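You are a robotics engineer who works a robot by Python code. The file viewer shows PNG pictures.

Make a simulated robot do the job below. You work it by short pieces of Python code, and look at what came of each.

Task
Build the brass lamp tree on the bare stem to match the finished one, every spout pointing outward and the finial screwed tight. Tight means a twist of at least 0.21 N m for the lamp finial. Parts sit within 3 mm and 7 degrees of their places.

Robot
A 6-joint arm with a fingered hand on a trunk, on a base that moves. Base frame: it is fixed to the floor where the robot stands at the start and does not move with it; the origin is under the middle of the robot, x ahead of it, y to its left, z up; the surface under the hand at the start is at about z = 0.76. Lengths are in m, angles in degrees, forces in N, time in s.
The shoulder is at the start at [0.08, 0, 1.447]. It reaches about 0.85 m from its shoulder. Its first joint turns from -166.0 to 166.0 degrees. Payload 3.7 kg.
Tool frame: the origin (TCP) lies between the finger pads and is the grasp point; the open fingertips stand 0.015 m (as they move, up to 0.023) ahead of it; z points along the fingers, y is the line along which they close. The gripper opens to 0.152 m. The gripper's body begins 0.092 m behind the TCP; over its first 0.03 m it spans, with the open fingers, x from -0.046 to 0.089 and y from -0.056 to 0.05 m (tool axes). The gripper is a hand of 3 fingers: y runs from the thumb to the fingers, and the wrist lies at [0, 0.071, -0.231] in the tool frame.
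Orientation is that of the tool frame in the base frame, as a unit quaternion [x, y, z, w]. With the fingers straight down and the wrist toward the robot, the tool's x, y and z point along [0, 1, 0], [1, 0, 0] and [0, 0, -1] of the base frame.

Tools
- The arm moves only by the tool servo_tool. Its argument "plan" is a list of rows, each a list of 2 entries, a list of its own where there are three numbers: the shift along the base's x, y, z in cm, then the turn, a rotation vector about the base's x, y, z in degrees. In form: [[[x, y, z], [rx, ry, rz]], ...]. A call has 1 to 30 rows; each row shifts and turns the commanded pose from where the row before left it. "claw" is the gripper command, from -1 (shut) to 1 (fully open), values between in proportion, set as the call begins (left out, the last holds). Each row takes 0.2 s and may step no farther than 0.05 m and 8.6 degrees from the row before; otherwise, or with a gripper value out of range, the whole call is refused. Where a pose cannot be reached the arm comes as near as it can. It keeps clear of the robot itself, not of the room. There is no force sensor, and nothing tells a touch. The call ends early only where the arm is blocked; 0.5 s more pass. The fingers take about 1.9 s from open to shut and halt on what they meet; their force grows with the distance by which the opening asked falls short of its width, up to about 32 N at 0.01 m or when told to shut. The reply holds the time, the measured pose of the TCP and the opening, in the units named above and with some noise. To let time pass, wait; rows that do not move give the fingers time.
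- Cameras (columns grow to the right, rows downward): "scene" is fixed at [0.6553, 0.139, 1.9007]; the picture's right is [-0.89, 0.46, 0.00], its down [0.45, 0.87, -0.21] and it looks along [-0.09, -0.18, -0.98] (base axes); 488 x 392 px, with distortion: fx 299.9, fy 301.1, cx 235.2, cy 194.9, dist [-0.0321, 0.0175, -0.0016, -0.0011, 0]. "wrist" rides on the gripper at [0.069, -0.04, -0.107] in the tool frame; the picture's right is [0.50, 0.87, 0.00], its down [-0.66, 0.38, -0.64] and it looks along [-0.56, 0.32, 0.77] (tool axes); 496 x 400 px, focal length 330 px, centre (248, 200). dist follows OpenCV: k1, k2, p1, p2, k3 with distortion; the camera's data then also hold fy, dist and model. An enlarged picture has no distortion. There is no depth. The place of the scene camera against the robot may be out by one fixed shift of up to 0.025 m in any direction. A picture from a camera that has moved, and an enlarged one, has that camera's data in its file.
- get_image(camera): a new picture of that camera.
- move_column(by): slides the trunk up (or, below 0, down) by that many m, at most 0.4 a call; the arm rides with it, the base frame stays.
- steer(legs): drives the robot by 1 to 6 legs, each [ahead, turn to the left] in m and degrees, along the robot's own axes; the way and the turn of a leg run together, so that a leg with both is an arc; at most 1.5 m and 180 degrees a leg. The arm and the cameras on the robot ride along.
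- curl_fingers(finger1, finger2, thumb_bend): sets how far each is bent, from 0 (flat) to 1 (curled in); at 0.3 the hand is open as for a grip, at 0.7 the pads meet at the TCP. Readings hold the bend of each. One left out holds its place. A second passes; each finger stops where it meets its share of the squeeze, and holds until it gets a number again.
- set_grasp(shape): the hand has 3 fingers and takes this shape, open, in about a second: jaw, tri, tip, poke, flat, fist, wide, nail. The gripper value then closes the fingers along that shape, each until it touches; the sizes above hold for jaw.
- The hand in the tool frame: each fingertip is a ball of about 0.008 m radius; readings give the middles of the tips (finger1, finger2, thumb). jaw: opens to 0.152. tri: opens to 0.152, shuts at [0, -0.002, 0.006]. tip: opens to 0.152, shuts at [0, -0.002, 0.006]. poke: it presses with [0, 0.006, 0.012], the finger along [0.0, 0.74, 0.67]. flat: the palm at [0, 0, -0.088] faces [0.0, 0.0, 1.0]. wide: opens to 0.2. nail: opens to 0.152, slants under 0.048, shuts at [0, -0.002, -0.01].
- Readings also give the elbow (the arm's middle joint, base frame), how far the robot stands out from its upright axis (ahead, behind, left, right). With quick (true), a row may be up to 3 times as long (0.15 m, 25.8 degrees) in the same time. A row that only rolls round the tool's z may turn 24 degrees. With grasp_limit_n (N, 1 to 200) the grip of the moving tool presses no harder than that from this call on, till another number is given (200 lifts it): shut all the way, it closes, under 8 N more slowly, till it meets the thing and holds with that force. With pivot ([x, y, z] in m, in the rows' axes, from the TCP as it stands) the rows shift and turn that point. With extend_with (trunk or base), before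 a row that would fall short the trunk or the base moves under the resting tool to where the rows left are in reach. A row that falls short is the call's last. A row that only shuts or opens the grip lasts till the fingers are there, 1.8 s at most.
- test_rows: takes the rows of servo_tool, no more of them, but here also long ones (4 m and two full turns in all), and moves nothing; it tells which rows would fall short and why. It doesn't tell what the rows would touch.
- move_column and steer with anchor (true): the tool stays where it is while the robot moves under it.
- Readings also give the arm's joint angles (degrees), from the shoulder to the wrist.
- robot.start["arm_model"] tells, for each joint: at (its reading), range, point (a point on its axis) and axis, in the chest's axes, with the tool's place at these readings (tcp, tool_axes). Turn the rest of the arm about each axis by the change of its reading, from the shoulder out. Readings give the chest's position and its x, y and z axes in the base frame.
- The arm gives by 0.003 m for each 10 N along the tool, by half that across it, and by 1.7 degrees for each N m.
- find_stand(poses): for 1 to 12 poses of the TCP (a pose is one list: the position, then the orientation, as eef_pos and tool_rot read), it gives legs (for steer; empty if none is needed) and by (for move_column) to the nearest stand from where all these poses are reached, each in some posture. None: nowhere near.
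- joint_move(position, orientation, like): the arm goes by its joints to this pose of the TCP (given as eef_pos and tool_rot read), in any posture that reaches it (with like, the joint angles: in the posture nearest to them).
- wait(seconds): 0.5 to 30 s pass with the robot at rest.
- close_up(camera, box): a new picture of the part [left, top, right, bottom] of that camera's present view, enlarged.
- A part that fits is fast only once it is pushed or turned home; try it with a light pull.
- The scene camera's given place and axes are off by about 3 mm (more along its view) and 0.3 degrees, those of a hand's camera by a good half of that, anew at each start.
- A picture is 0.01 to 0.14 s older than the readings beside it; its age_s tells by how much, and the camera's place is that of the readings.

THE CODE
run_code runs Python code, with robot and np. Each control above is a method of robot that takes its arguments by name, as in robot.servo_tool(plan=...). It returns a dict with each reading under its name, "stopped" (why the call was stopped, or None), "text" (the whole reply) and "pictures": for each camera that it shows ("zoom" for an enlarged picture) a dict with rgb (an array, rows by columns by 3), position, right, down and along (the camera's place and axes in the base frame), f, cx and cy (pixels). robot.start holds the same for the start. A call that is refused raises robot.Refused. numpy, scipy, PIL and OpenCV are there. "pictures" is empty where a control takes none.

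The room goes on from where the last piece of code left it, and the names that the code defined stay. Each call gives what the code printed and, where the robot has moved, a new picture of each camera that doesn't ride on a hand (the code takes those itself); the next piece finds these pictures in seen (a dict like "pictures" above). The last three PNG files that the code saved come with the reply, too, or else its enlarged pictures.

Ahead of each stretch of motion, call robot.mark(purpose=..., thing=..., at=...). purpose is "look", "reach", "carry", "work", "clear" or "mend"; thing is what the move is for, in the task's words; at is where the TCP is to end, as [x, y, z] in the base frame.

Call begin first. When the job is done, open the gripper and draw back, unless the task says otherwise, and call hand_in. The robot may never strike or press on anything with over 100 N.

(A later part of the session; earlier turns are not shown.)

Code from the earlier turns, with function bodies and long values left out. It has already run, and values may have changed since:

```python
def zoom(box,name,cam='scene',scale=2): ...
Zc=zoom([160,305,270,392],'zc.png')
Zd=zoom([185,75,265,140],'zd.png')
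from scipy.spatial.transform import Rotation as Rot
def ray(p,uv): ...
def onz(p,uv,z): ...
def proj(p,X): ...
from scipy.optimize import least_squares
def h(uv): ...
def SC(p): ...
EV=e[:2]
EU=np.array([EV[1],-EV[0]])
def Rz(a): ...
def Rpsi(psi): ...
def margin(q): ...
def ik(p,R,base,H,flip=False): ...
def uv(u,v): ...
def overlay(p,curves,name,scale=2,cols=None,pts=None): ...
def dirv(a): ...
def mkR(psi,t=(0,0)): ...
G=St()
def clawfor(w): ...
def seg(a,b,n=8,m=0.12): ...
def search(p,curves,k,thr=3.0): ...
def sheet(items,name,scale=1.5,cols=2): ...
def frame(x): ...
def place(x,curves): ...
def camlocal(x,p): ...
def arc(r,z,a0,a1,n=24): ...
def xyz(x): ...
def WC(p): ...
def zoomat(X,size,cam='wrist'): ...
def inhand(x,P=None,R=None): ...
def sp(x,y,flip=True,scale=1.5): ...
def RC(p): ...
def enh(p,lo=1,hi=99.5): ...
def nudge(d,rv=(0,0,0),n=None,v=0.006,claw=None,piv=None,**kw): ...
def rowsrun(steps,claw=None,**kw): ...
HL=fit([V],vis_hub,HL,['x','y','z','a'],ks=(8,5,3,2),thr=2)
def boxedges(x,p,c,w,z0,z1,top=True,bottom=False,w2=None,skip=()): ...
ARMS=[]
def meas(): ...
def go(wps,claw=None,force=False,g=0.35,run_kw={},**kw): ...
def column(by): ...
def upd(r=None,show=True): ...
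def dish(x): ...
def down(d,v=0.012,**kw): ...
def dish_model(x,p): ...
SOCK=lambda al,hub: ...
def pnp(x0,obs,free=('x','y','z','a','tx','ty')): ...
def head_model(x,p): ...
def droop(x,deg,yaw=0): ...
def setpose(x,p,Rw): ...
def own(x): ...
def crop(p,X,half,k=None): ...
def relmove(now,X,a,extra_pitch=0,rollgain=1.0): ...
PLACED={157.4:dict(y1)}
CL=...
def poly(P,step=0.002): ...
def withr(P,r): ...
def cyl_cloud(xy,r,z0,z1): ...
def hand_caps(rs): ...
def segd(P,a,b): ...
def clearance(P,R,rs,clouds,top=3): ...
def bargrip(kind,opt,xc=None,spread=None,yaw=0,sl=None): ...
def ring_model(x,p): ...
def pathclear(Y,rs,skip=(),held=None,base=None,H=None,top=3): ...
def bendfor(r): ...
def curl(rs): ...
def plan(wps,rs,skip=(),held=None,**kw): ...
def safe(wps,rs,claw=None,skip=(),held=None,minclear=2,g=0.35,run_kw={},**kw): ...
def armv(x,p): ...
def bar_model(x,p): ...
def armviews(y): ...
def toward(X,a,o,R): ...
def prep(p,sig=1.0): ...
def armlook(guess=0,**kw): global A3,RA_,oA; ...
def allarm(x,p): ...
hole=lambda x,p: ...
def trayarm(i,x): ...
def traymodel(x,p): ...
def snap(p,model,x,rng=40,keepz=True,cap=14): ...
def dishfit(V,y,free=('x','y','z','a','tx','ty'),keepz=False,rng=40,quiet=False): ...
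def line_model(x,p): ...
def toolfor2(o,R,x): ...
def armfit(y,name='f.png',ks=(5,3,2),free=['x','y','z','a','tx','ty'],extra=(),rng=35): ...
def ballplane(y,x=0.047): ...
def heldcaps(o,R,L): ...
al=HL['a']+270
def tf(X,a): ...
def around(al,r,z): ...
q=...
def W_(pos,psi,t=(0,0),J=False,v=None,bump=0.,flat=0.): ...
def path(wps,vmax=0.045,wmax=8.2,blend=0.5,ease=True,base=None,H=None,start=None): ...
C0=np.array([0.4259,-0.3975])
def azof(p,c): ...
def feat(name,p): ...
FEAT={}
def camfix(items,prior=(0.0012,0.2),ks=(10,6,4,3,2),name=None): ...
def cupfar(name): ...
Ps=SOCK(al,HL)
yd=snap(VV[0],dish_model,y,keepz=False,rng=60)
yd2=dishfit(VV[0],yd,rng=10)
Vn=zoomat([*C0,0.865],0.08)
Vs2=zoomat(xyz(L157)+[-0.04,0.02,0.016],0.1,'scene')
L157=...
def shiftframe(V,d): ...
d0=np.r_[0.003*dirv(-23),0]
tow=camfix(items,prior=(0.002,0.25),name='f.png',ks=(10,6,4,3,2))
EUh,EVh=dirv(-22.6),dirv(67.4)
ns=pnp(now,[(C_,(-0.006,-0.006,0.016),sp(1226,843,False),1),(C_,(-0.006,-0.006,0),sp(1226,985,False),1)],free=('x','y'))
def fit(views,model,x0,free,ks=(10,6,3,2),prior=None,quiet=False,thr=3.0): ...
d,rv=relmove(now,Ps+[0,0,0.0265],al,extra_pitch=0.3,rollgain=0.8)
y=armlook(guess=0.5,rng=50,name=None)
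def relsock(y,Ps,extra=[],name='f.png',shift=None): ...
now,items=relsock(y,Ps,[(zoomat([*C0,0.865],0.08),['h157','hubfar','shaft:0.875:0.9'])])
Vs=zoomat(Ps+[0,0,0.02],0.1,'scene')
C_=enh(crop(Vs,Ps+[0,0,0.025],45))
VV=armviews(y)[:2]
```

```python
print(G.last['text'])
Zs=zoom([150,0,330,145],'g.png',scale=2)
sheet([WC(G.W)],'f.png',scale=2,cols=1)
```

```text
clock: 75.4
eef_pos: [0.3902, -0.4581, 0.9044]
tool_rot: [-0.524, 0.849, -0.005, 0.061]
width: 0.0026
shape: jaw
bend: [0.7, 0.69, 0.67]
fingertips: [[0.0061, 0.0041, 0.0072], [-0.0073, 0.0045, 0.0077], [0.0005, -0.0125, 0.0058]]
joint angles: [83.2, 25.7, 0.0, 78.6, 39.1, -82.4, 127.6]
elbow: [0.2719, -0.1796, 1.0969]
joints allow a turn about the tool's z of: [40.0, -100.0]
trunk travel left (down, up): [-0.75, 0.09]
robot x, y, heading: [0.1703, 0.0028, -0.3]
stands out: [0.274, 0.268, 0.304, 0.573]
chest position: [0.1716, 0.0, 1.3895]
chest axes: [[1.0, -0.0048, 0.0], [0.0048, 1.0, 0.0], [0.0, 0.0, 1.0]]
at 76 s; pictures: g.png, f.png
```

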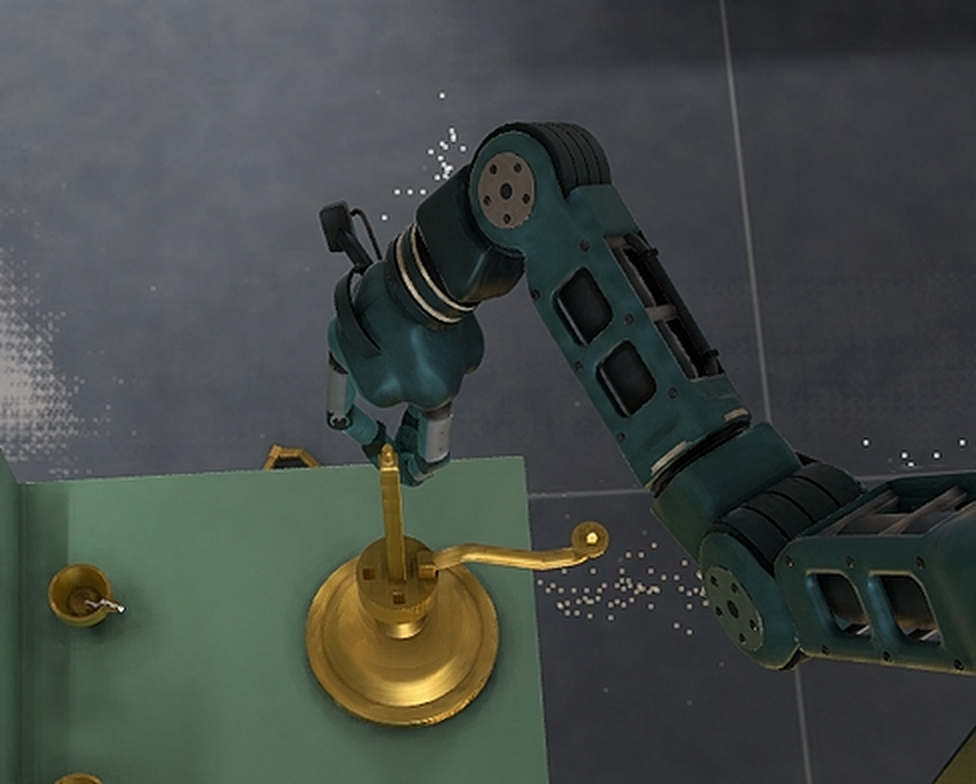

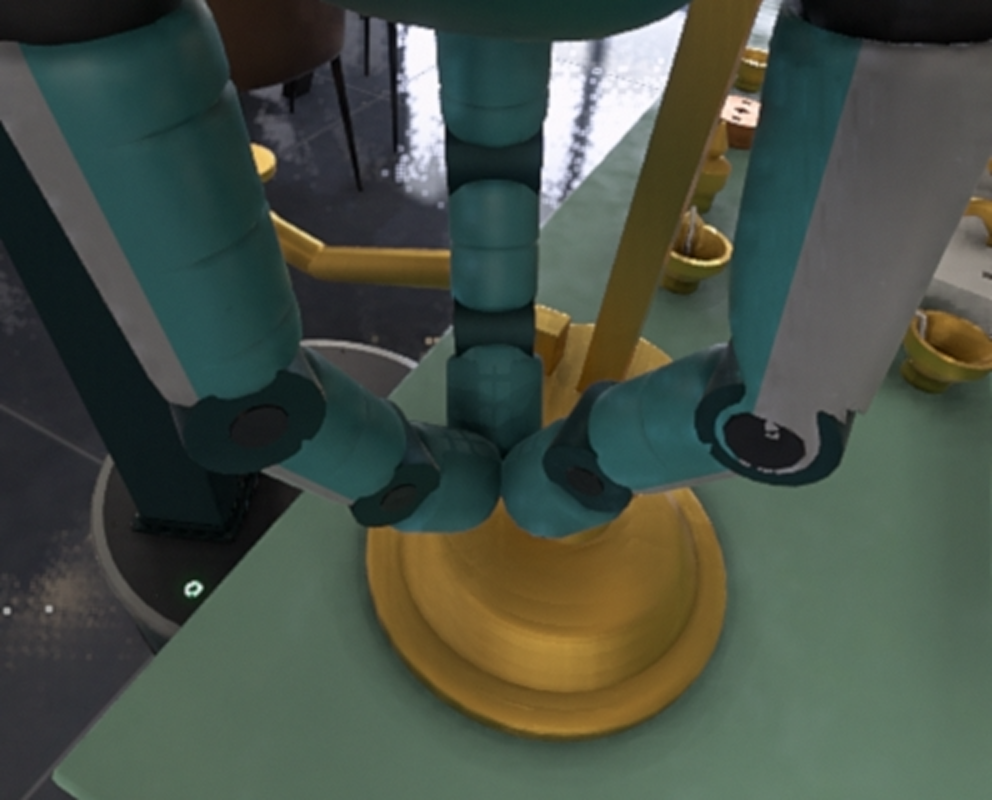

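```python
r=robot.wait(seconds=1.0);upd(r)
Zs=zoom([160,40,260,120],'g.png',scale=2)
```

```text
t=77.4 P=[ 0.391  -0.4589  0.9035] psi=-206.5 tilt=[ 3.4 -6.4] w=0.0002 H=1.389 q=[83, 26, 0, 78, 39, -82, 128]
at 77 s; pictures: scene, g.png
```

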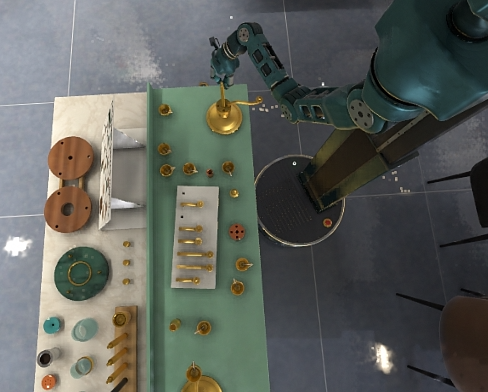

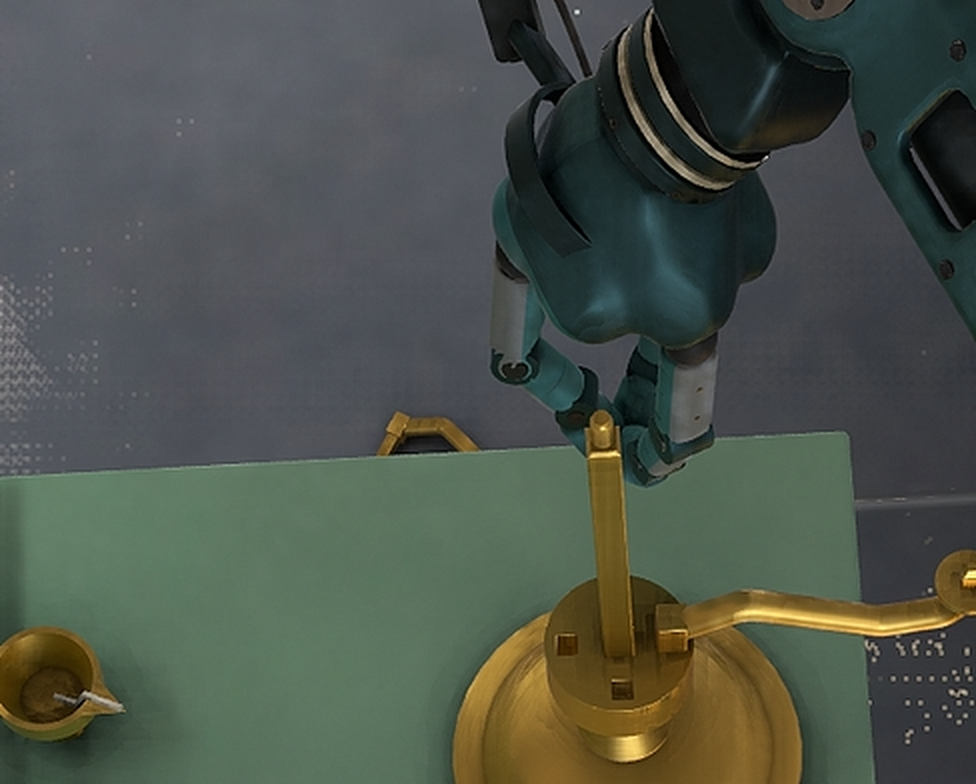

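```python
Zq=SC(robot.close_up(camera='scene',box=[165,55,246,120])['pictures']['zoom'])
Pf=onz(SC(Zs),h((400,425)),0.007);print(Pf,'u,v',Pf[:2]@EU,Pf[:2]@EV)
C_=enh(crop(Zq,Pf+[-0.03,0.03,0],70))
S1=SC(robot.get_image(camera='scene')['pictures']['scene'])
cv=[seg([*uv(u,-1.6),0],[*uv(u,0.4),0],30,0) for u in (-0.4,0,0.4,0.8)]+[seg([*uv(-0.6,v),0],[*uv(1.2,v),0],30,0) for v in (-1.6,-1.2,-0.8,-0.4)]
overlay(S1,cv,'g.png',2.2);sheet([C_],'f.png',scale=1.5,cols=1)
for nm,u_ in dict(peg=(383,455),head=(399,420),hump=(445,424),bar=(472,450)).items(): print(nm,onz(SC(Zs),h(u_),0.008))
print('corner',onz(RC(Zd),h((752,108)),0.76),onz(RC(Zc),h((972,760)),0.76))
```

```text
[ 0.3157 -1.0549  0.007 ] u,v 0.7107570493966043 -0.8409839666988405
peg [ 0.3373 -1.0379  0.008 ]
head [ 0.3148 -1.0582  0.008 ]
hump [ 0.2863 -1.0403  0.008 ]
bar [ 0.2778 -1.0125  0.008 ]
corner [ 0.2699 -0.4941  0.76  ] [0.7375 0.5931 0.76  ]
at 77 s; pictures: g.png, f.png
```

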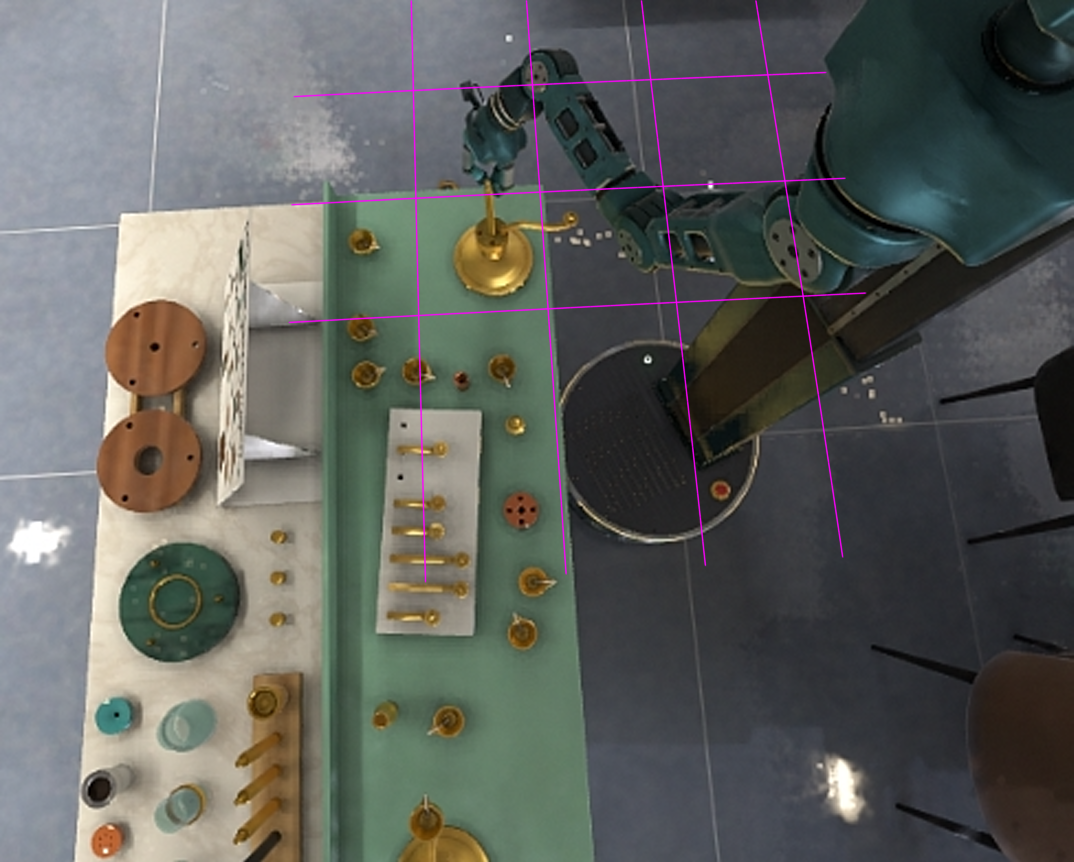

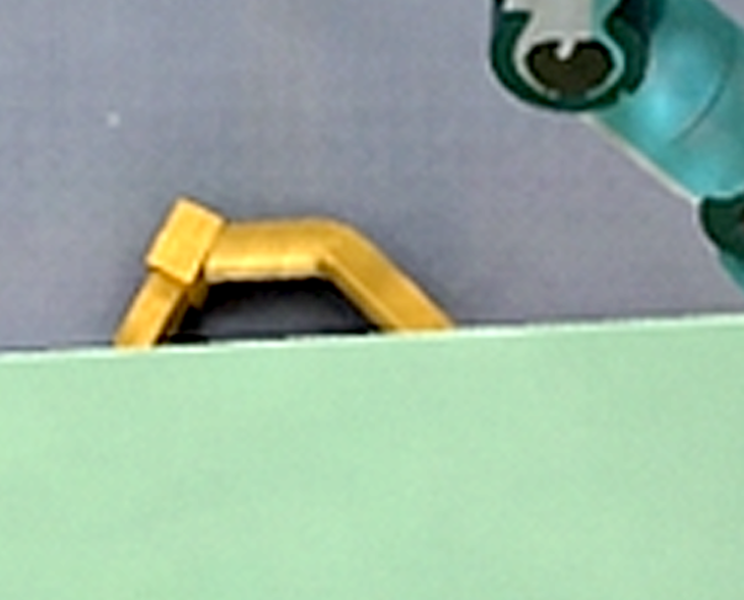

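```python
EU,EV=dirv(-23.3),dirv(66.7)
def sidegrip(xc,roll,slope=0,flipy=False):
    """tool axes in the arm's frame for a grip from the arm's -y side, thumb underneath"""
    z=np.array([0,np.cos(np.radians(roll)),-np.sin(np.radians(roll))]);x=np.array([-np.cos(np.radians(slope)),0,np.sin(np.radians(slope))]);x-=z*(x@z);x/=np.linalg.norm(x)
    return np.stack([x,np.cross(z,x),z],1)
alF=HL['a']
for base in [(*uv(0.23,-0.78),-5),(*uv(0.23,-0.78),10),(*uv(0.26,-0.76),5)]:
    print(np.round(base,3))
    Pk=np.array([0.285,-1.035,0.015])
    for H in (0.645,0.68): print('  pick',H,[None if (q:=ik(Pk+[0,0,dz],Rpsi(ps),base,H)) is None else (q.round(0).tolist(),round(margin(q))) for dz,ps in ((0,222),(0.12,222))])
    for roll in (0,20):
        Rt=Rz(alF)@sidegrip(0.03,roll);Pp=SOCK(alF,HL)+Rz(alF)@[0.035,-0.005,0.03]
        for H in (1.15,1.25,1.35):
            q=ik(Pp,Rt,base,H);print('  place',roll,H,None if q is None else (q.round(0),round(margin(q))))
```

```text
[-0.097 -0.807 -5.   ]
  pick 0.645 [([42.0, 13.0, 0.0, 67.0, 40.0, -82.0, 85.0], 33), ([42.0, 12.0, 0.0, 96.0, 41.0, -103.0, 102.0], 12)]
  pick 0.68 [([42.0, 16.0, 0.0, 55.0, 42.0, -75.0, 78.0], 40), ([42.0, 12.0, 0.0, 89.0, 40.0, -97.0, 97.0], 18)]
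  place 0 1.15 (array([-29.,  29.,   0.,  90.,  33., -79., -38.]), 36)
  place 0 1.25 (array([-29.,  25.,   0.,  73.,  36., -63., -50.]), 52)
  place 0 1.35 (array([-29.,  30.,   0.,  42.,  50., -44., -72.]), 28)
  place 20 1.15 (array([ -32.,   39.,    0.,   89.,   19., -103.,  -32.]), 12)
  place 20 1.25 (array([-32.,  32.,   0.,  78.,  19., -86., -38.]), 29)
  place 20 1.35 (array([-32.,  32.,   0.,  57.,  21., -66., -45.]), 43)
[-0.097 -0.807 10.   ]
  pick 0.645 [([59.0, 17.0, 0.0, 63.0, 40.0, -83.0, 82.0], 32), ([59.0, 15.0, 0.0, 92.0, 41.0, -103.0, 100.0], 12)]
  pick 0.68 [([59.0, 20.0, 0.0, 49.0, 42.0, -75.0, 75.0], 35), ([59.0, 14.0, 0.0, 85.0, 40.0, -98.0, 95.0], 17)]
  place 0 1.15 (array([-11.,  28.,   0.,  92.,  34., -81., -40.]), 34)
  place 0 1.25 (array([-11.,  24.,   0.,  76.,  37., -65., -52.]), 50)
  place 0 1.35 (array([-11.,  28.,   0.,  46.,  49., -47., -72.]), 32)
  place 20 1.15 (array([ -15.,   37.,    0.,   91.,   21., -105.,  -33.]), 10)
  place 20 1.25 (array([-15.,  31.,   0.,  80.,  20., -88., -39.]), 27)
  place 20 1.35 (array([-15.,  30.,   0.,  60.,  21., -68., -47.]), 46)
[-0.062 -0.801  5.   ]
  pick 0.645 [([58.0, 12.0, 0.0, 69.0, 40.0, -87.0, 80.0], 28), ([58.0, 11.0, 0.0, 97.0, 42.0, -107.0, 98.0], 8)]
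  pick 0.68 [([58.0, 15.0, 0.0, 57.0, 41.0, -80.0, 74.0], 35), ([58.0, 10.0, 0.0, 90.0, 41.0, -102.0, 93.0], 13)]
  place 0 1.15 (array([-18.,  22.,   0., 101.,  33., -84., -36.]), 31)
  place 0 1.25 (array([-18.,  18.,   0.,  85.,  35., -67., -48.]), 48)
  place 0 1.35 (array([-18.,  20.,   0.,  60.,  45., -49., -65.]), 46)
  place 20 1.15 (array([ -22.,   33.,    0.,  100.,   20., -108.,  -30.]), 7)
  place 20 1.25 (array([-22.,  25.,   0.,  90.,  19., -91., -36.]), 24)
  place 20 1.35 (array([-22.,  23.,   0.,  72.,  20., -72., -43.]), 43)
at 77 s; pictures: none, as the robot has not moved
```

```python
robot.mark(purpose='mend',thing='long lamp arm',at=[0.285,-1.035,0.015])
column(0.08)
def steer(legs,**kw):
    r=robot.steer(legs=legs,**kw);G.psi+=0 if kw.get('anchor') else sum(l[1] for l in legs);upd(r);G.cmd=meas();print('  base',r['robot x, y, heading'],np.round(G.base,3));return r
r=steer([[0,-115]],anchor=True);print(r['stands out'])
```

```text
t=79.0 P=[ 0.3906 -0.4573  0.9835] psi=-206.5 tilt=[ 3.4 -6.2] w=0.0002 H=1.470 q=[83, 26, 0, 78, 39, -82, 128]
  lag mm/deg [-0.3 -0.6  1. ] [ 0.18 -0.11 -0.17]
t=95.3 P=[ 0.406  -0.4507  0.9829] psi=-205.1 tilt=[ 3.6 -6.1] w=0.0002 H=1.470 q=[-50, 19, 0, 90, 31, -76, 145]
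  base [0.1728, 0.0014, -113.3] [   0.173   -0.    -113.548]
[0.429, 0.268, 0.446, 0.304]
at 95 s; pictures: scene
```

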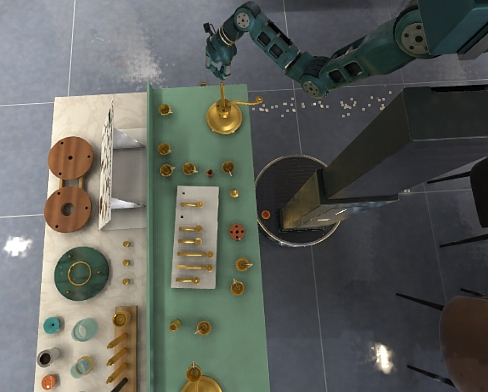

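```python
r=steer([[0.72,-3],[0.17,57]]);print(r['stands out'],r['stopped'])
```

```text
t=101.8 P=[ 0.3667 -0.8838  0.9827] psi=-151.7 tilt=[ 7.1 -0.8] w=0.0002 H=1.469 q=[-50, 19, 0, 90, 31, -76, 145]
  base [-0.1325, -0.8044, -59.9] [ -0.134  -0.804 -60.033]
[0.429, 0.268, 0.446, 0.304] None
at 102 s; pictures: scene
```

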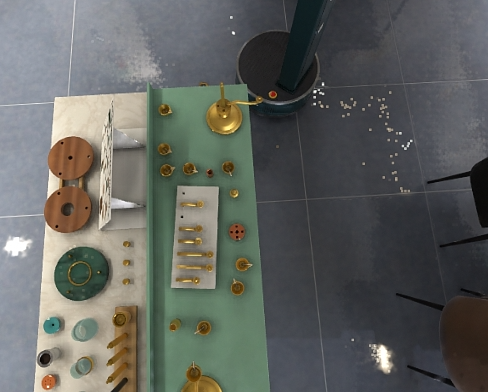

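```python
SREF={'lamp':zoomat([*C0,0.87],0.1,'scene'),'a157':zoomat(dish(L157)+[0.04,-0.02,0],0.1,'scene')}
go([W_([0.292,-1.036,0.985],-138)],claw=clawfor(0.07),run_kw=dict(grasp_limit_n=200))
column(-0.4);column(-0.4)
Vf=zoomat([0.27,-1.02,0.01],0.17)
sheet([WC(G.W),Vf],'f.png',scale=1.8)
```

```text
rows 6 min margin 18.6 end margin 18.6 max joint step 6.3 max tilt 7.2
t=103.4 P=[ 0.2933 -1.0374  0.9844] psi=-137.9 tilt=[ 0.  -0.2] w=0.0697 H=1.468 q=[-28, 18, 0, 93, 39, -96, 115]
  lag mm/deg [ 0.8 -1.3 -0.5] [ 0.12  0.08 -0.23]
t=108.7 P=[ 0.2936 -1.0369  0.5848] psi=-138.0 tilt=[-0.  -0.2] w=0.0697 H=1.067 q=[-28, 18, 0, 93, 39, -96, 115]
  lag mm/deg [ 1.6 -0.2 -0.3] [-0.08 -0.05 -0.06]
t=114.2 P=[ 0.2928 -1.0364  0.1859] psi=-138.0 tilt=[0.1 0. ] w=0.0697 H=0.670 q=[-28, 18, 0, 93, 39, -96, 115]
  lag mm/deg [ 0.3 -0.5 -0.3] [-0.03  0.02  0.07]
at 114 s; pictures: scene, f.png
```

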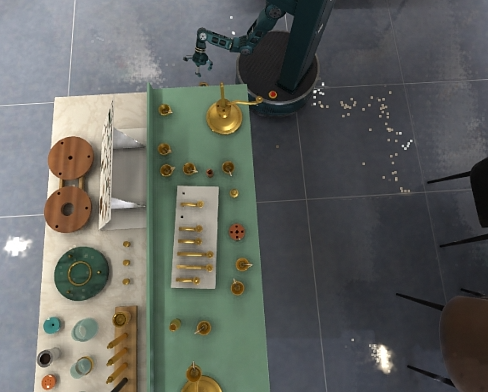

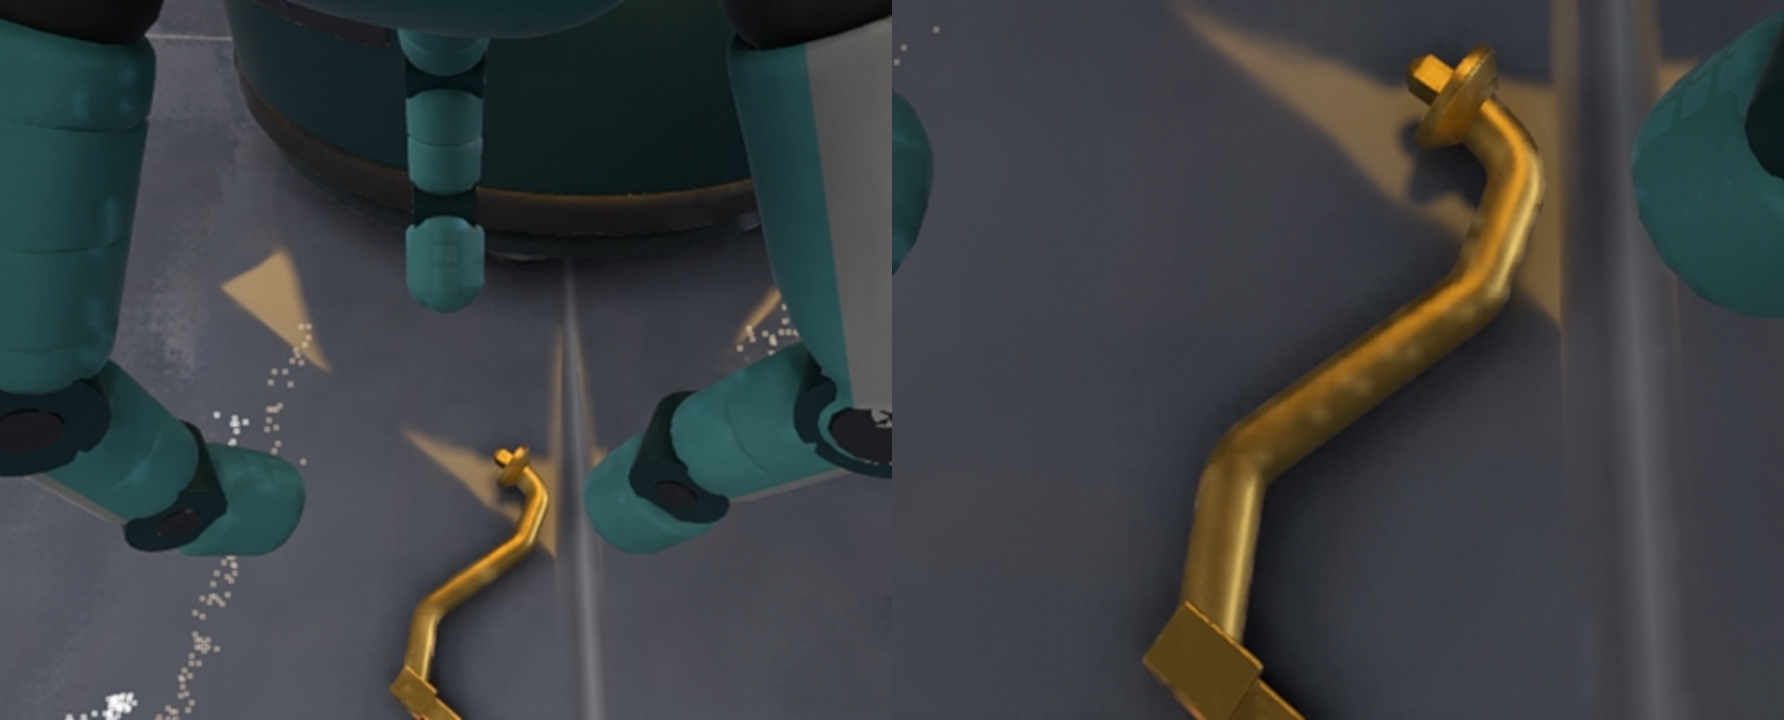

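```python
def s18(x,y): return sp(x-892,y,scale=1.8) if x>=892 else sp(x,y,scale=1.8)
Rw=np.stack([np.r_[dirv(132),0],[0,0,-1],np.r_[dirv(222),0]],1)@Rot.from_euler('x',20,degrees=True).as_matrix();print(Rw[:,2])
F0=setpose(dict(ARMS[5],id=2),np.array([0.3215,-1.052,0.006]),Rw)
obs=[(Vf,(0.006,-0.006,0.016),s18(1188,602),1),(Vf,(-0.006,-0.006,0.016),s18(1143,660),1),(Vf,(0.006,-0.006,0),s18(1263,667),1),(Vf,(0.030,0,0.0238),s18(1232,463),0.5),(Vf,(0.083,0,0.0076),s18(1485,290),0.5),(Vf,(0.1142,0,0.0444),s18(1412,72),1),(Vf,(0.108,0,0.013),s18(1518,172),0.3)]
F=pnp(F0,obs)
def cl_of(x):
    if x['L']<0.1: return CL['S']
    return np.array([(0.005,x.get('p0',0.012)),(x.get('x1',0.030),x.get('p1',0.0238)),(x.get('x2',0.083),x.get('p2',0.0076)),(x.get('x3',0.108),x.get('p3',0.013)),(x['L']-0.001,0.026)])
def bar_model(x,p):
    c=cl_of(x);out=[];cam=camlocal(x,p)
    if x['L']<0.1:
        c=poly(c,0.002);c=c[(c[:,0]>x.get('b0',0.012))&(c[:,0]<x.get('b1',0.064))];segs=[np.c_[c[:,0],0*c[:,0],c[:,1]]]
    else: segs=[seg([a[0],0,a[1]],[b[0],0,b[1]],n,m) for a,b,n,m in zip(c[:-1],c[1:],(10,22,10),(0.2,0.08,0.18))]
    for P in segs:
        t=np.gradient(P,axis=0);n=np.cross(t,cam-P);n/=np.linalg.norm(n,axis=1,keepdims=True);out+=[P+n*x['rb'],P-n*x['rb']]
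    return place(x,out)
def box_sil(x,p,lo,hi,skip=lambda a,b:False,n=7):
    """visible edges of a box in the part's frame"""
    cam=camlocal(x,p);lo,hi=np.array(lo),np.array(hi);cs=[]
    for ax in range(3):
        b,c=(ax+1)%3,(ax+2)%3
        for sb in (0,1):
            for sc_ in (0,1):
                A=lo.copy();A[b]=(lo,hi)[sb][b];A[c]=(lo,hi)[sc_][c];B=A.copy();B[ax]=hi[ax]
                v1=(cam[b]-A[b])*(2*sb-1)>0;v2=(cam[c]-A[c])*(2*sc_-1)>0
                if (v1 or v2) and not skip(A,B): cs.append(seg(A,B,n,0.15))
    return cs
def side_model(x,p):
    hw=x['hw']/2;pw=x['pw']/2
    cs=box_sil(x,p,(-hw,-hw,0),(hw,hw,x['hh']),lambda A,B: A[0]>0 and B[0]>0 and not(A[1]*camlocal(x,p)[1]>0 and B[1]*camlocal(x,p)[1]>0))
    if x.get('peg',1): cs+=box_sil(x,p,(-pw,-pw,-x['pl']),(pw,pw,-0.003),lambda A,B: abs(A[2]-B[2])<1e-6)
    L=x['L'];cs+=box_sil(x,p,(L-0.0035,-0.0035,x['hd']),(L+0.0035,0.0035,x['hd']+0.0071),lambda A,B: abs(A[2]-B[2])<1e-6,5)
    c=camlocal(x,p)-[L,0,0];az=np.degrees(np.arctan2(c[1],c[0]));cs+=[np.array([L,0,0])+arc(x['Rd'],x['hd'],az-80,az+80,24)]
    return place(x,cs)+bar_model(x,p)
F=fit([Vf],side_model,F,['x','y','z','a','tx','ty'],ks=(8,5,3,2),thr=1.5)
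F2=fit([Vf],side_model,dict(F,p0=0.012,p1=0.0238,p2=0.0076,p3=0.013,x1=0.03,x2=0.083),['x','y','z','a','tx','ty','p0','p1','p2','p3','x1','x2','rb'],ks=(5,3,2),thr=1.5)
o,R=frame(F2);print(R,[(o+R@[a,0,b]).round(4) for a,b in cl_of(F2)],dish(F2))
sheet([(Vf,side_model(F2,Vf))],'f.png',scale=2,cols=1)
```

```text
[-0.6983 -0.6288  0.342 ]
{'x': 0.3198, 'y': -1.0536, 'z': 0.0084, 'a': 122.5088, 'tx': 49.3602, 'ty': -72.0416} [-0.2  1.2  0.7 -1.9  0.1  0.6 -2.6  0.5  2.4  0.2 -0.4  0.1 -0.6 -1.1]
{'x': 0.3182, 'y': -1.0534, 'z': 0.0023, 'a': 118.7624, 'tx': 49.815, 'ty': -73.5826} ['56/200']
{'x': 0.318, 'y': -1.0536, 'z': 0.0044, 'a': 121.1109, 'tx': 48.8179, 'ty': -71.0476, 'p0': 0.0106, 'p1': 0.0237, 'p2': 0.0061, 'p3': 0.0123, 'x1': 0.0284, 'x2': 0.0825, 'rb': 0.0059} ['114/200']
[[-0.5621 -0.0879 -0.8224]
 [ 0.825   0.0112 -0.5651]
 [ 0.0589 -0.9961  0.0662]] [array([ 0.3065, -1.0554,  0.0054]), array([ 0.2826, -1.0436,  0.0077]), array([ 0.2666, -0.989 ,  0.0097]), array([ 0.2472, -0.9715,  0.0116]), array([ 0.233 , -0.9749,  0.0128])] [ 0.2259 -0.9786  0.0134]
at 114 s; pictures: f.png
```

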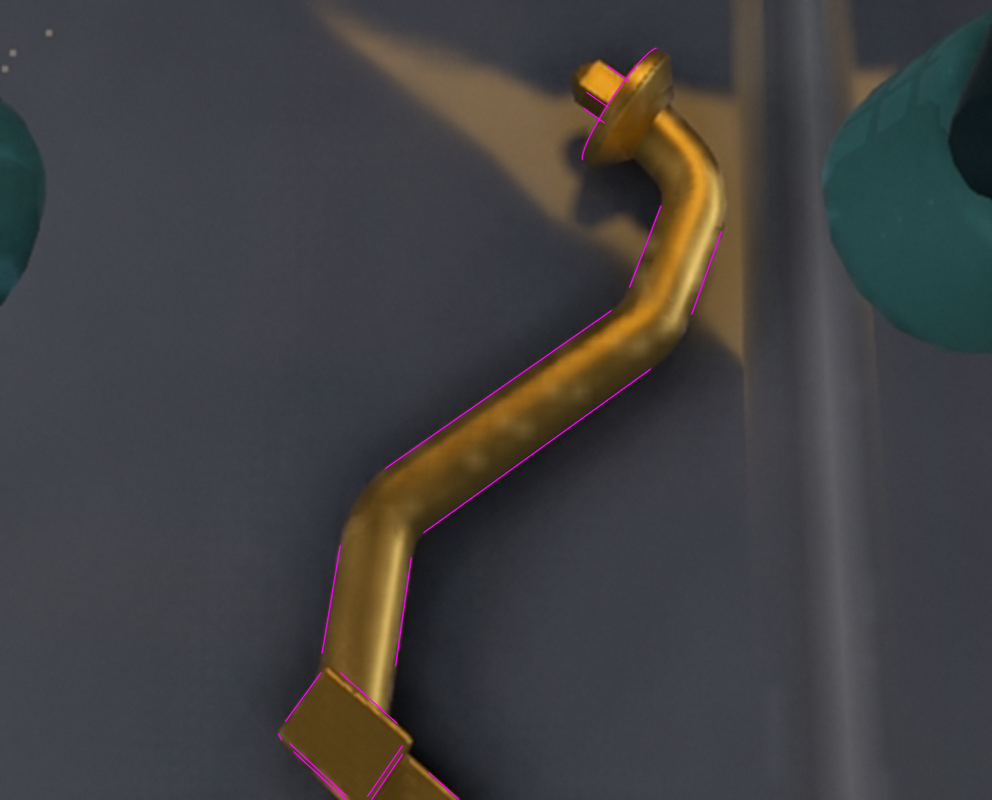

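```python
PROF=dict(p0=0.0106,p1=0.0237,p2=0.0061,p3=0.0123,x1=0.0284,x2=0.0825,rb=0.0059)
CL['L']=np.array([(5,10.6),(28.4,23.7),(82.5,6.1),(108,12.3),(113,25),(114,29)])/1e3
def humpgrip(ya=0.003):
    xt=np.array([-np.cos(np.radians(5.6)),0,-np.sin(np.radians(5.6))]);zt=np.array([0,1.,0]);Rt=np.stack([xt,np.cross(zt,xt),zt],1)
    tcp=np.array([0.0284,0,0.0237])-Rt@[0,ya,0.006];return -Rt.T@tcp,Rt.T
og,Rg=humpgrip();gp,gps,gt=toolfor2(og,Rg,F2);print(gp,gps,gt)
go([W_([gp[0],gp[1],0.05],gps,gt*0.5)],claw=clawfor(0.046))
def sideviews(y):
    o,R=frame(y);return [zoomat(o+R@[0.008,0,0.0],0.075),zoomat(o+R@[0.095,0,0.022],0.085),zoomat(o+R@[0.055,0,0.012],0.14)]
def sidefit(y,name='f.png',rng=60,extra=(),free=['x','y','z','a','tx','ty']):
    VV=sideviews(y);y=snap(VV[2],side_model,y,keepz=True,rng=rng//2) if rng else y
    y=fit(VV,side_model,y,free,ks=(12,8,5,3,2),thr=1.5)
    if name: sheet([(V,side_model(y,V)) for V in VV]+list(extra),name,scale=1.15,cols=3)
    return y
F3=sidefit(dict(F2,**PROF));o,R=frame(F3);print(R[2],[(o+R@[a,0,b]).round(4) for a,b in cl_of(F3)],dish(F3))
```

```text
[ 0.2854 -1.0417  0.0135] -140.01860150532283 [0.6422 5.0429]
rows 5 min margin 21.7 end margin 41.5 max joint step 8.4 max tilt 2.5
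t=115.7 P=[ 0.2837 -1.0407  0.05  ] psi=-140.0 tilt=[0.4 2.4] w=0.0455 H=0.670 q=[-27, 19, 0, 63, 39, -74, 99]
  lag mm/deg [-1.9  0.6 -0.6] [ 0.14 -0.01 -0.09]
{'x': 0.3202, 'y': -1.0542, 'z': 0.0062, 'a': 122.3657, 'tx': 48.535, 'ty': -70.2486} ['55/200', '38/200', '82/200']
[ 0.0396 -0.996   0.0805] [array([ 0.3087, -1.0561,  0.0072]), array([ 0.2847, -1.0442,  0.0092]), array([ 0.2686, -0.9897,  0.0099]), array([ 0.2491, -0.9722,  0.0114]), array([ 0.2349, -0.9757,  0.0128])] [ 0.2278 -0.9794  0.0134]
at 116 s; pictures: scene, f.png
```

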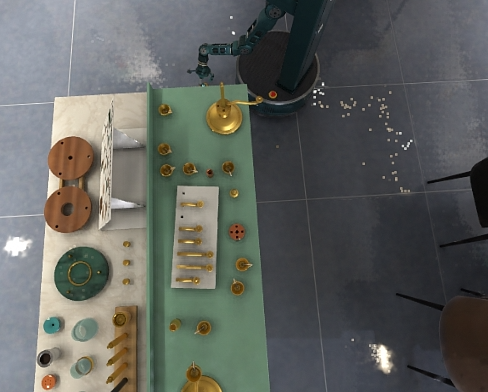

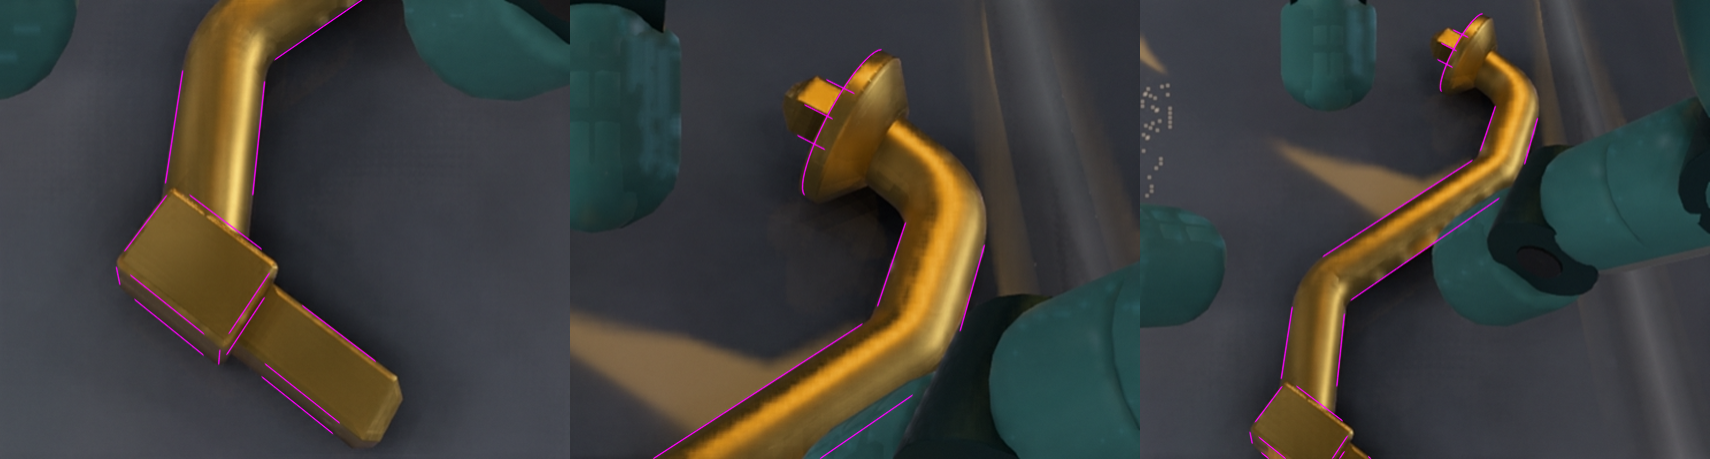

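```python
VV=sideviews(F3);F4=fit(VV[:1],side_model,F3,['x','y','hw','hh','pw'],ks=(5,3,2),thr=1.5)
o,R=frame(F3)
for u_ in [(402,398),(380,441),(398,377)]:
    o_,d_=ray(VV[0],sp(*u_,scale=1.15));n=R[:,1];t=((o-0.003*n)-o_)@n/(d_@n);print((R.T@(o_+t*d_-o)*1e3).round(1))
gp,gps,gt=toolfor2(og,Rg,F3);print(gp,gps,gt)
d=gp-G.P;d[2]=0.0138-(G.P[2]+G.cmd[2])/2
rv=Rot.from_matrix(mkR(gps,gt*0.5)@mkR(G.cmd[3],G.cmd[4:]).T).as_rotvec(degrees=True)
down(d,rv=rv)
curl([0.018,0.018,0.0078])
def ballplane(y,xs):
    c=cl_of(y);o,R=frame(y);return np.array([G.R.T@(o+R@[s,0,np.interp(s,*c.T)]-G.P) for s in xs]).round(4)
F5=sidefit(F3,extra=[WC(G.W)]);print(ballplane(F5,[0.016,0.0284,0.042]))
```

```text
{'x': 0.3201, 'y': -1.0542, 'hw': 0.0114, 'hh': 0.0161, 'pw': 0.008} ['67/200']
[  3.1  -3.  -20.8]
[ -2.4  -3.  -20.9]
[  4.7  -3.  -19.2]
[ 0.2876 -1.0422  0.015 ] -139.8509861323155 [-0.7485  5.0899]
t=116.7 P=[ 0.2898 -1.0408  0.0173] psi=-139.8 tilt=[0.2 2.6] w=0.0459 H=0.670 q=[-28, 23, 0, 47, 41, -65, 92]
  cmd [   0.2886   -1.043     0.0137 -139.851    -0.3742    2.545 ] lag mm [1.2 2.1 3.3]
t=118.0 P=[ 0.2935 -1.0393  0.0213] psi=-139.4 tilt=[0.6 1.8] w=0.024 H=0.670 q=[-28, 23, 0, 48, 42, -66, 92]
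tips [[0.0169, 0.0099, 0.0068], [-0.0158, 0.0086, 0.0053], [-0.0001, -0.0249, 0.0107]] [0.64, 0.65, 0.66]
{'x': 0.3288, 'y': -1.0501, 'z': 0.0051, 'a': 121.6233, 'tx': 49.6991, 'ty': -67.5687} ['38/200', '27/200', '78/200']
[[ 0.0145 -0.0047  0.0127]
 [ 0.0016  0.0012  0.0114]
 [-0.0116 -0.0043  0.011 ]]
at 118 s; pictures: scene, f.png
```

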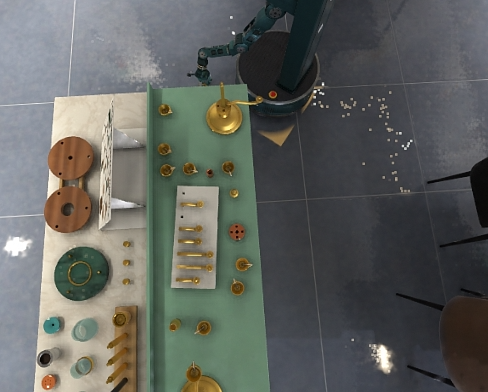

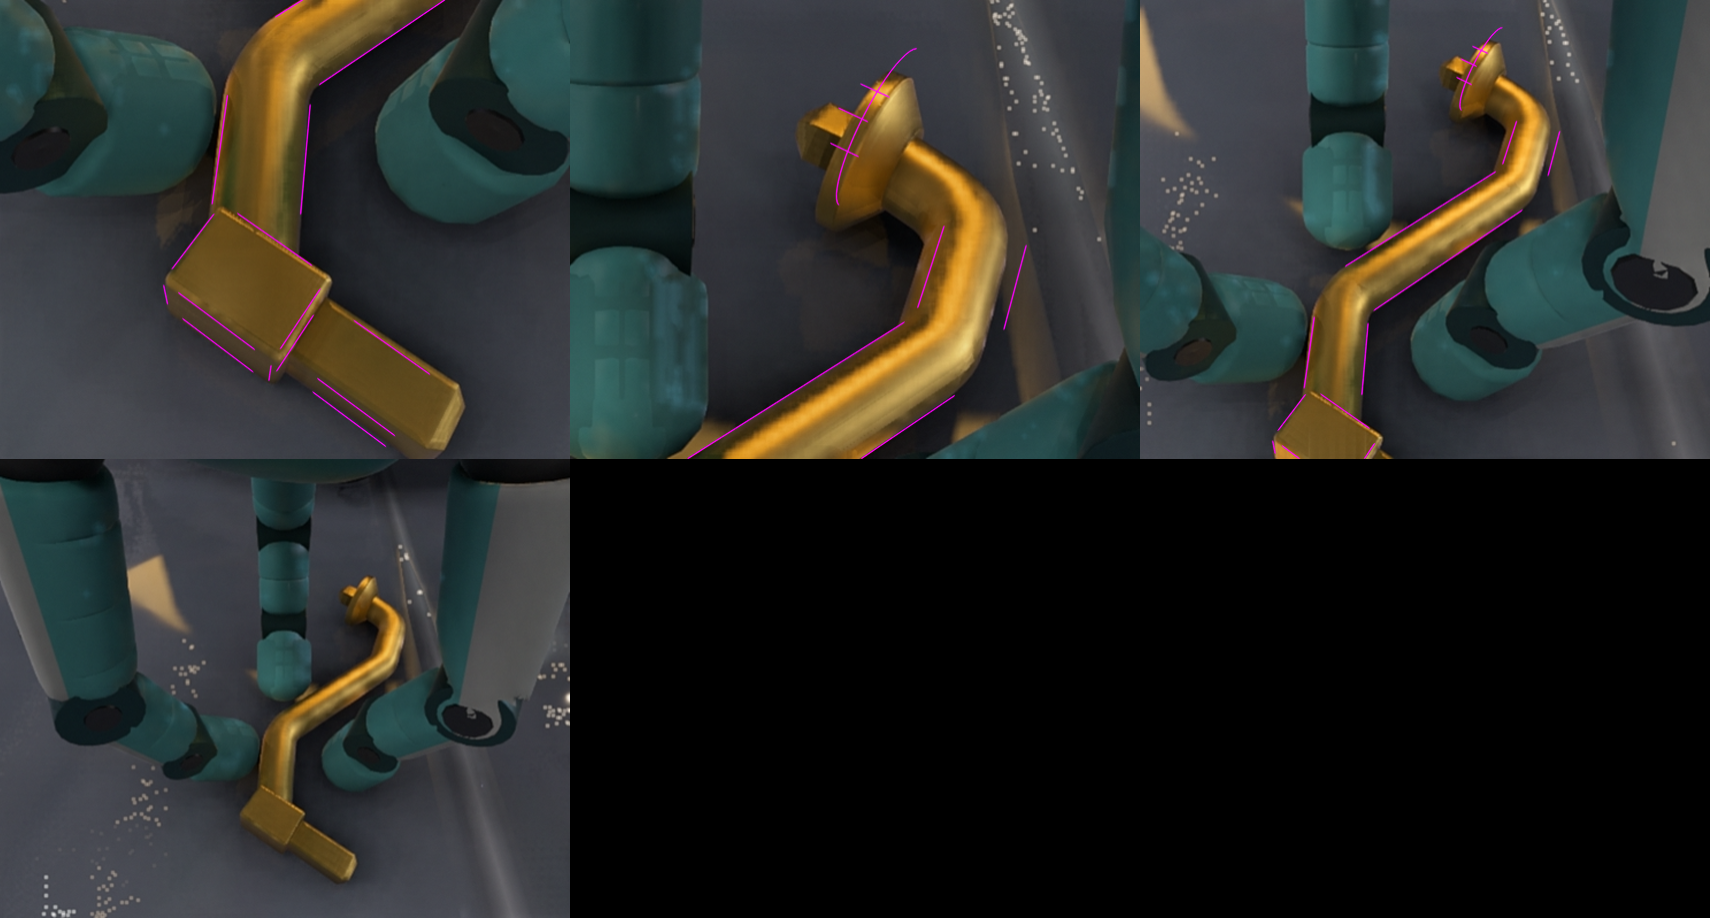

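```python
import inspect
W=WC(robot.get_image(camera='wrist')['pictures']['wrist'])
Z=WC(robot.close_up(camera='wrist',box=[150,110,350,271])['pictures']['zoom'])
sheet([(W,side_model(F5,W)),Z],'a.png',scale=1.7)
```

```text
at 118 s; pictures: a.png
```

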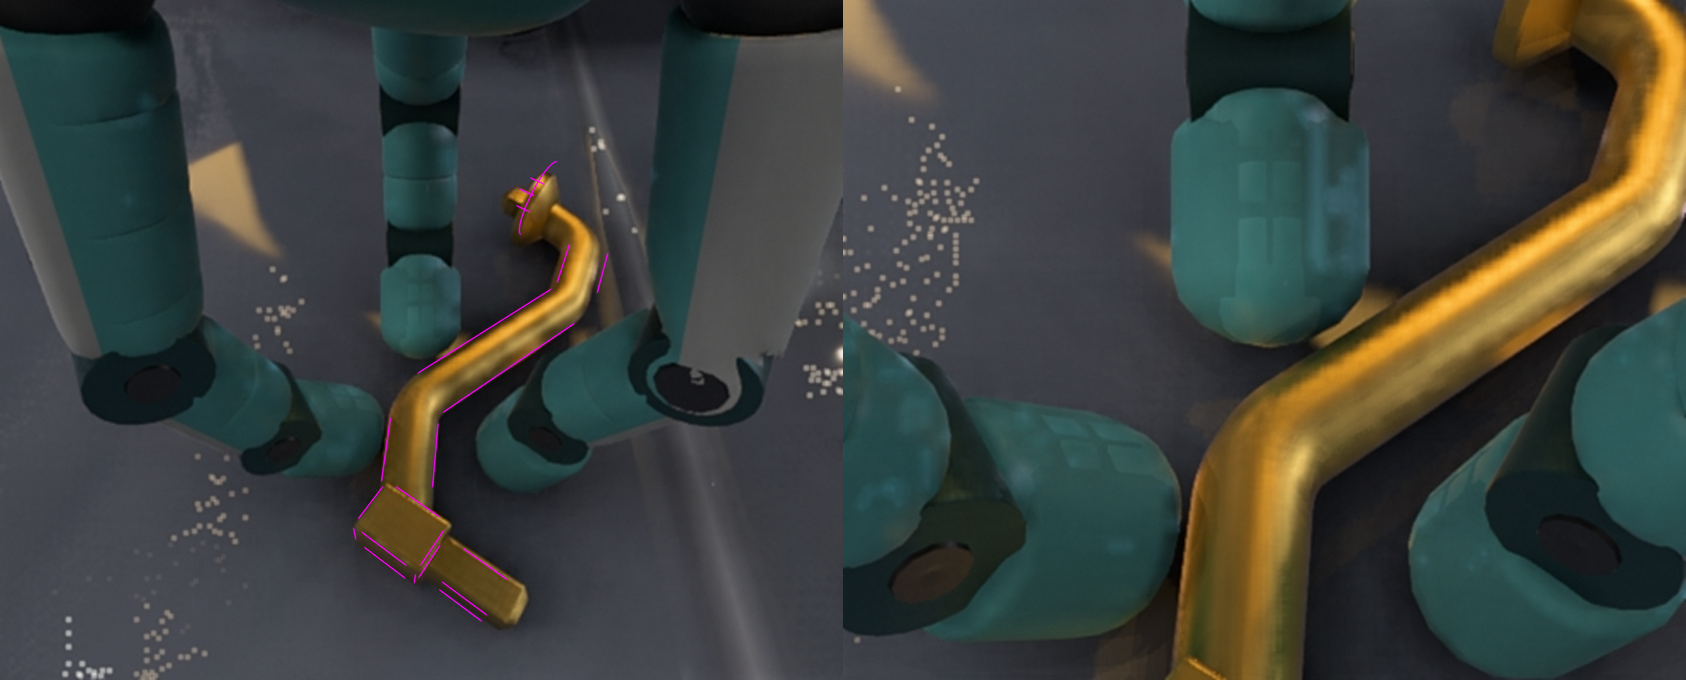

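```python
robot.mark(purpose='mend',thing='fallen long arm',at=[0.2886,-1.043,0.0172])
r=nudge([0,0,0.0035]);print(r['fingertips'],r['bend'])
F6=sidefit(dict(F5),'f.png',rng=20)
print(ballplane(F6,[0.015,0.02,0.0284,0.035,0.04,0.045]))
```

```text
t=118.6 P=[ 0.2916 -1.0426  0.021 ] psi=-139.6 tilt=[0.2 2.1] w=0.0223 H=0.670 q=[-28, 23, 0, 49, 41, -66, 92]
  cmd [   0.2886   -1.043     0.0172 -139.851    -0.3742    2.545 ] lag mm [3.3 0.7 3.6]
[[0.0169, 0.0099, 0.0068], [-0.0179, 0.0098, 0.0065], [-0.0005, -0.0229, 0.0107]] [0.64, 0.64, 0.66]
{'x': 0.33, 'y': -1.0505, 'z': 0.0077, 'a': 126.4985, 'tx': 51.7291, 'ty': -66.4876} ['40/200', '54/200', '108/200']
[[ 0.0154 -0.009   0.0106]
 [ 0.0103 -0.0064  0.0104]
 [ 0.0017 -0.0021  0.0101]
 [-0.0048 -0.0045  0.0103]
 [-0.0097 -0.0064  0.0104]
 [-0.0146 -0.0082  0.0105]]
at 119 s; pictures: scene, f.png
```

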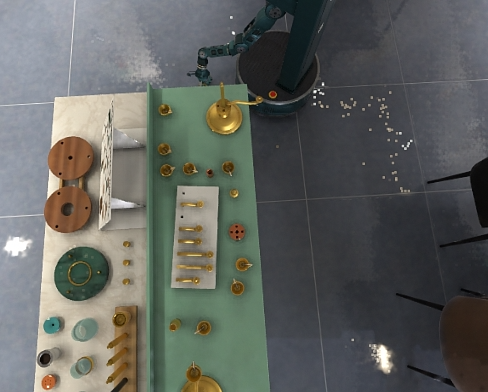

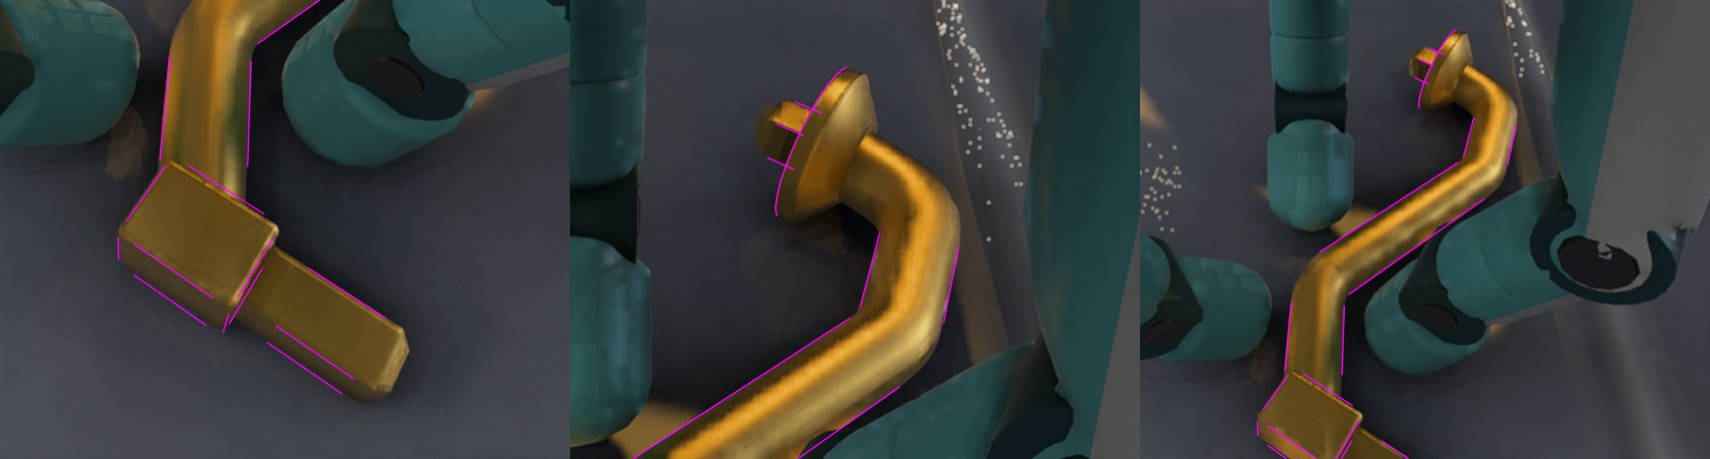

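```python
r=curl([0.0195,0.0195,0.024]);print('lag',((G.P+np.array(r['eef_pos']))/2*1e3-G.cmd[:3]*1e3).round(1))
F7=sidefit(dict(F6),'f.png',rng=20)
print(ballplane(F7,[0.015,0.02,0.0284,0.035,0.04,0.045]))
```

```text
t=119.9 P=[ 0.2926 -1.0414  0.0231] psi=-139.5 tilt=[0.3 1.7] w=0.0339 H=0.670 q=[-28, 23, 0, 49, 41, -66, 92]
tips [[0.0184, 0.0102, 0.0057], [-0.0188, 0.0107, 0.0062], [0.0001, -0.0339, 0.0139]] [0.63, 0.63, 0.65]
lag [4.9 1.8 5.4]
{'x': 0.3291, 'y': -1.0507, 'z': 0.0072, 'a': 126.4342, 'tx': 51.4947, 'ty': -66.3732} ['41/200', '54/200', '112/200']
[[ 0.0153 -0.0066  0.0134]
 [ 0.0102 -0.0041  0.0131]
 [ 0.0015  0.0002  0.0127]
 [-0.0049 -0.0023  0.0129]
 [-0.0099 -0.0041  0.013 ]
 [-0.0148 -0.006   0.0132]]
at 120 s; pictures: scene, f.png
```

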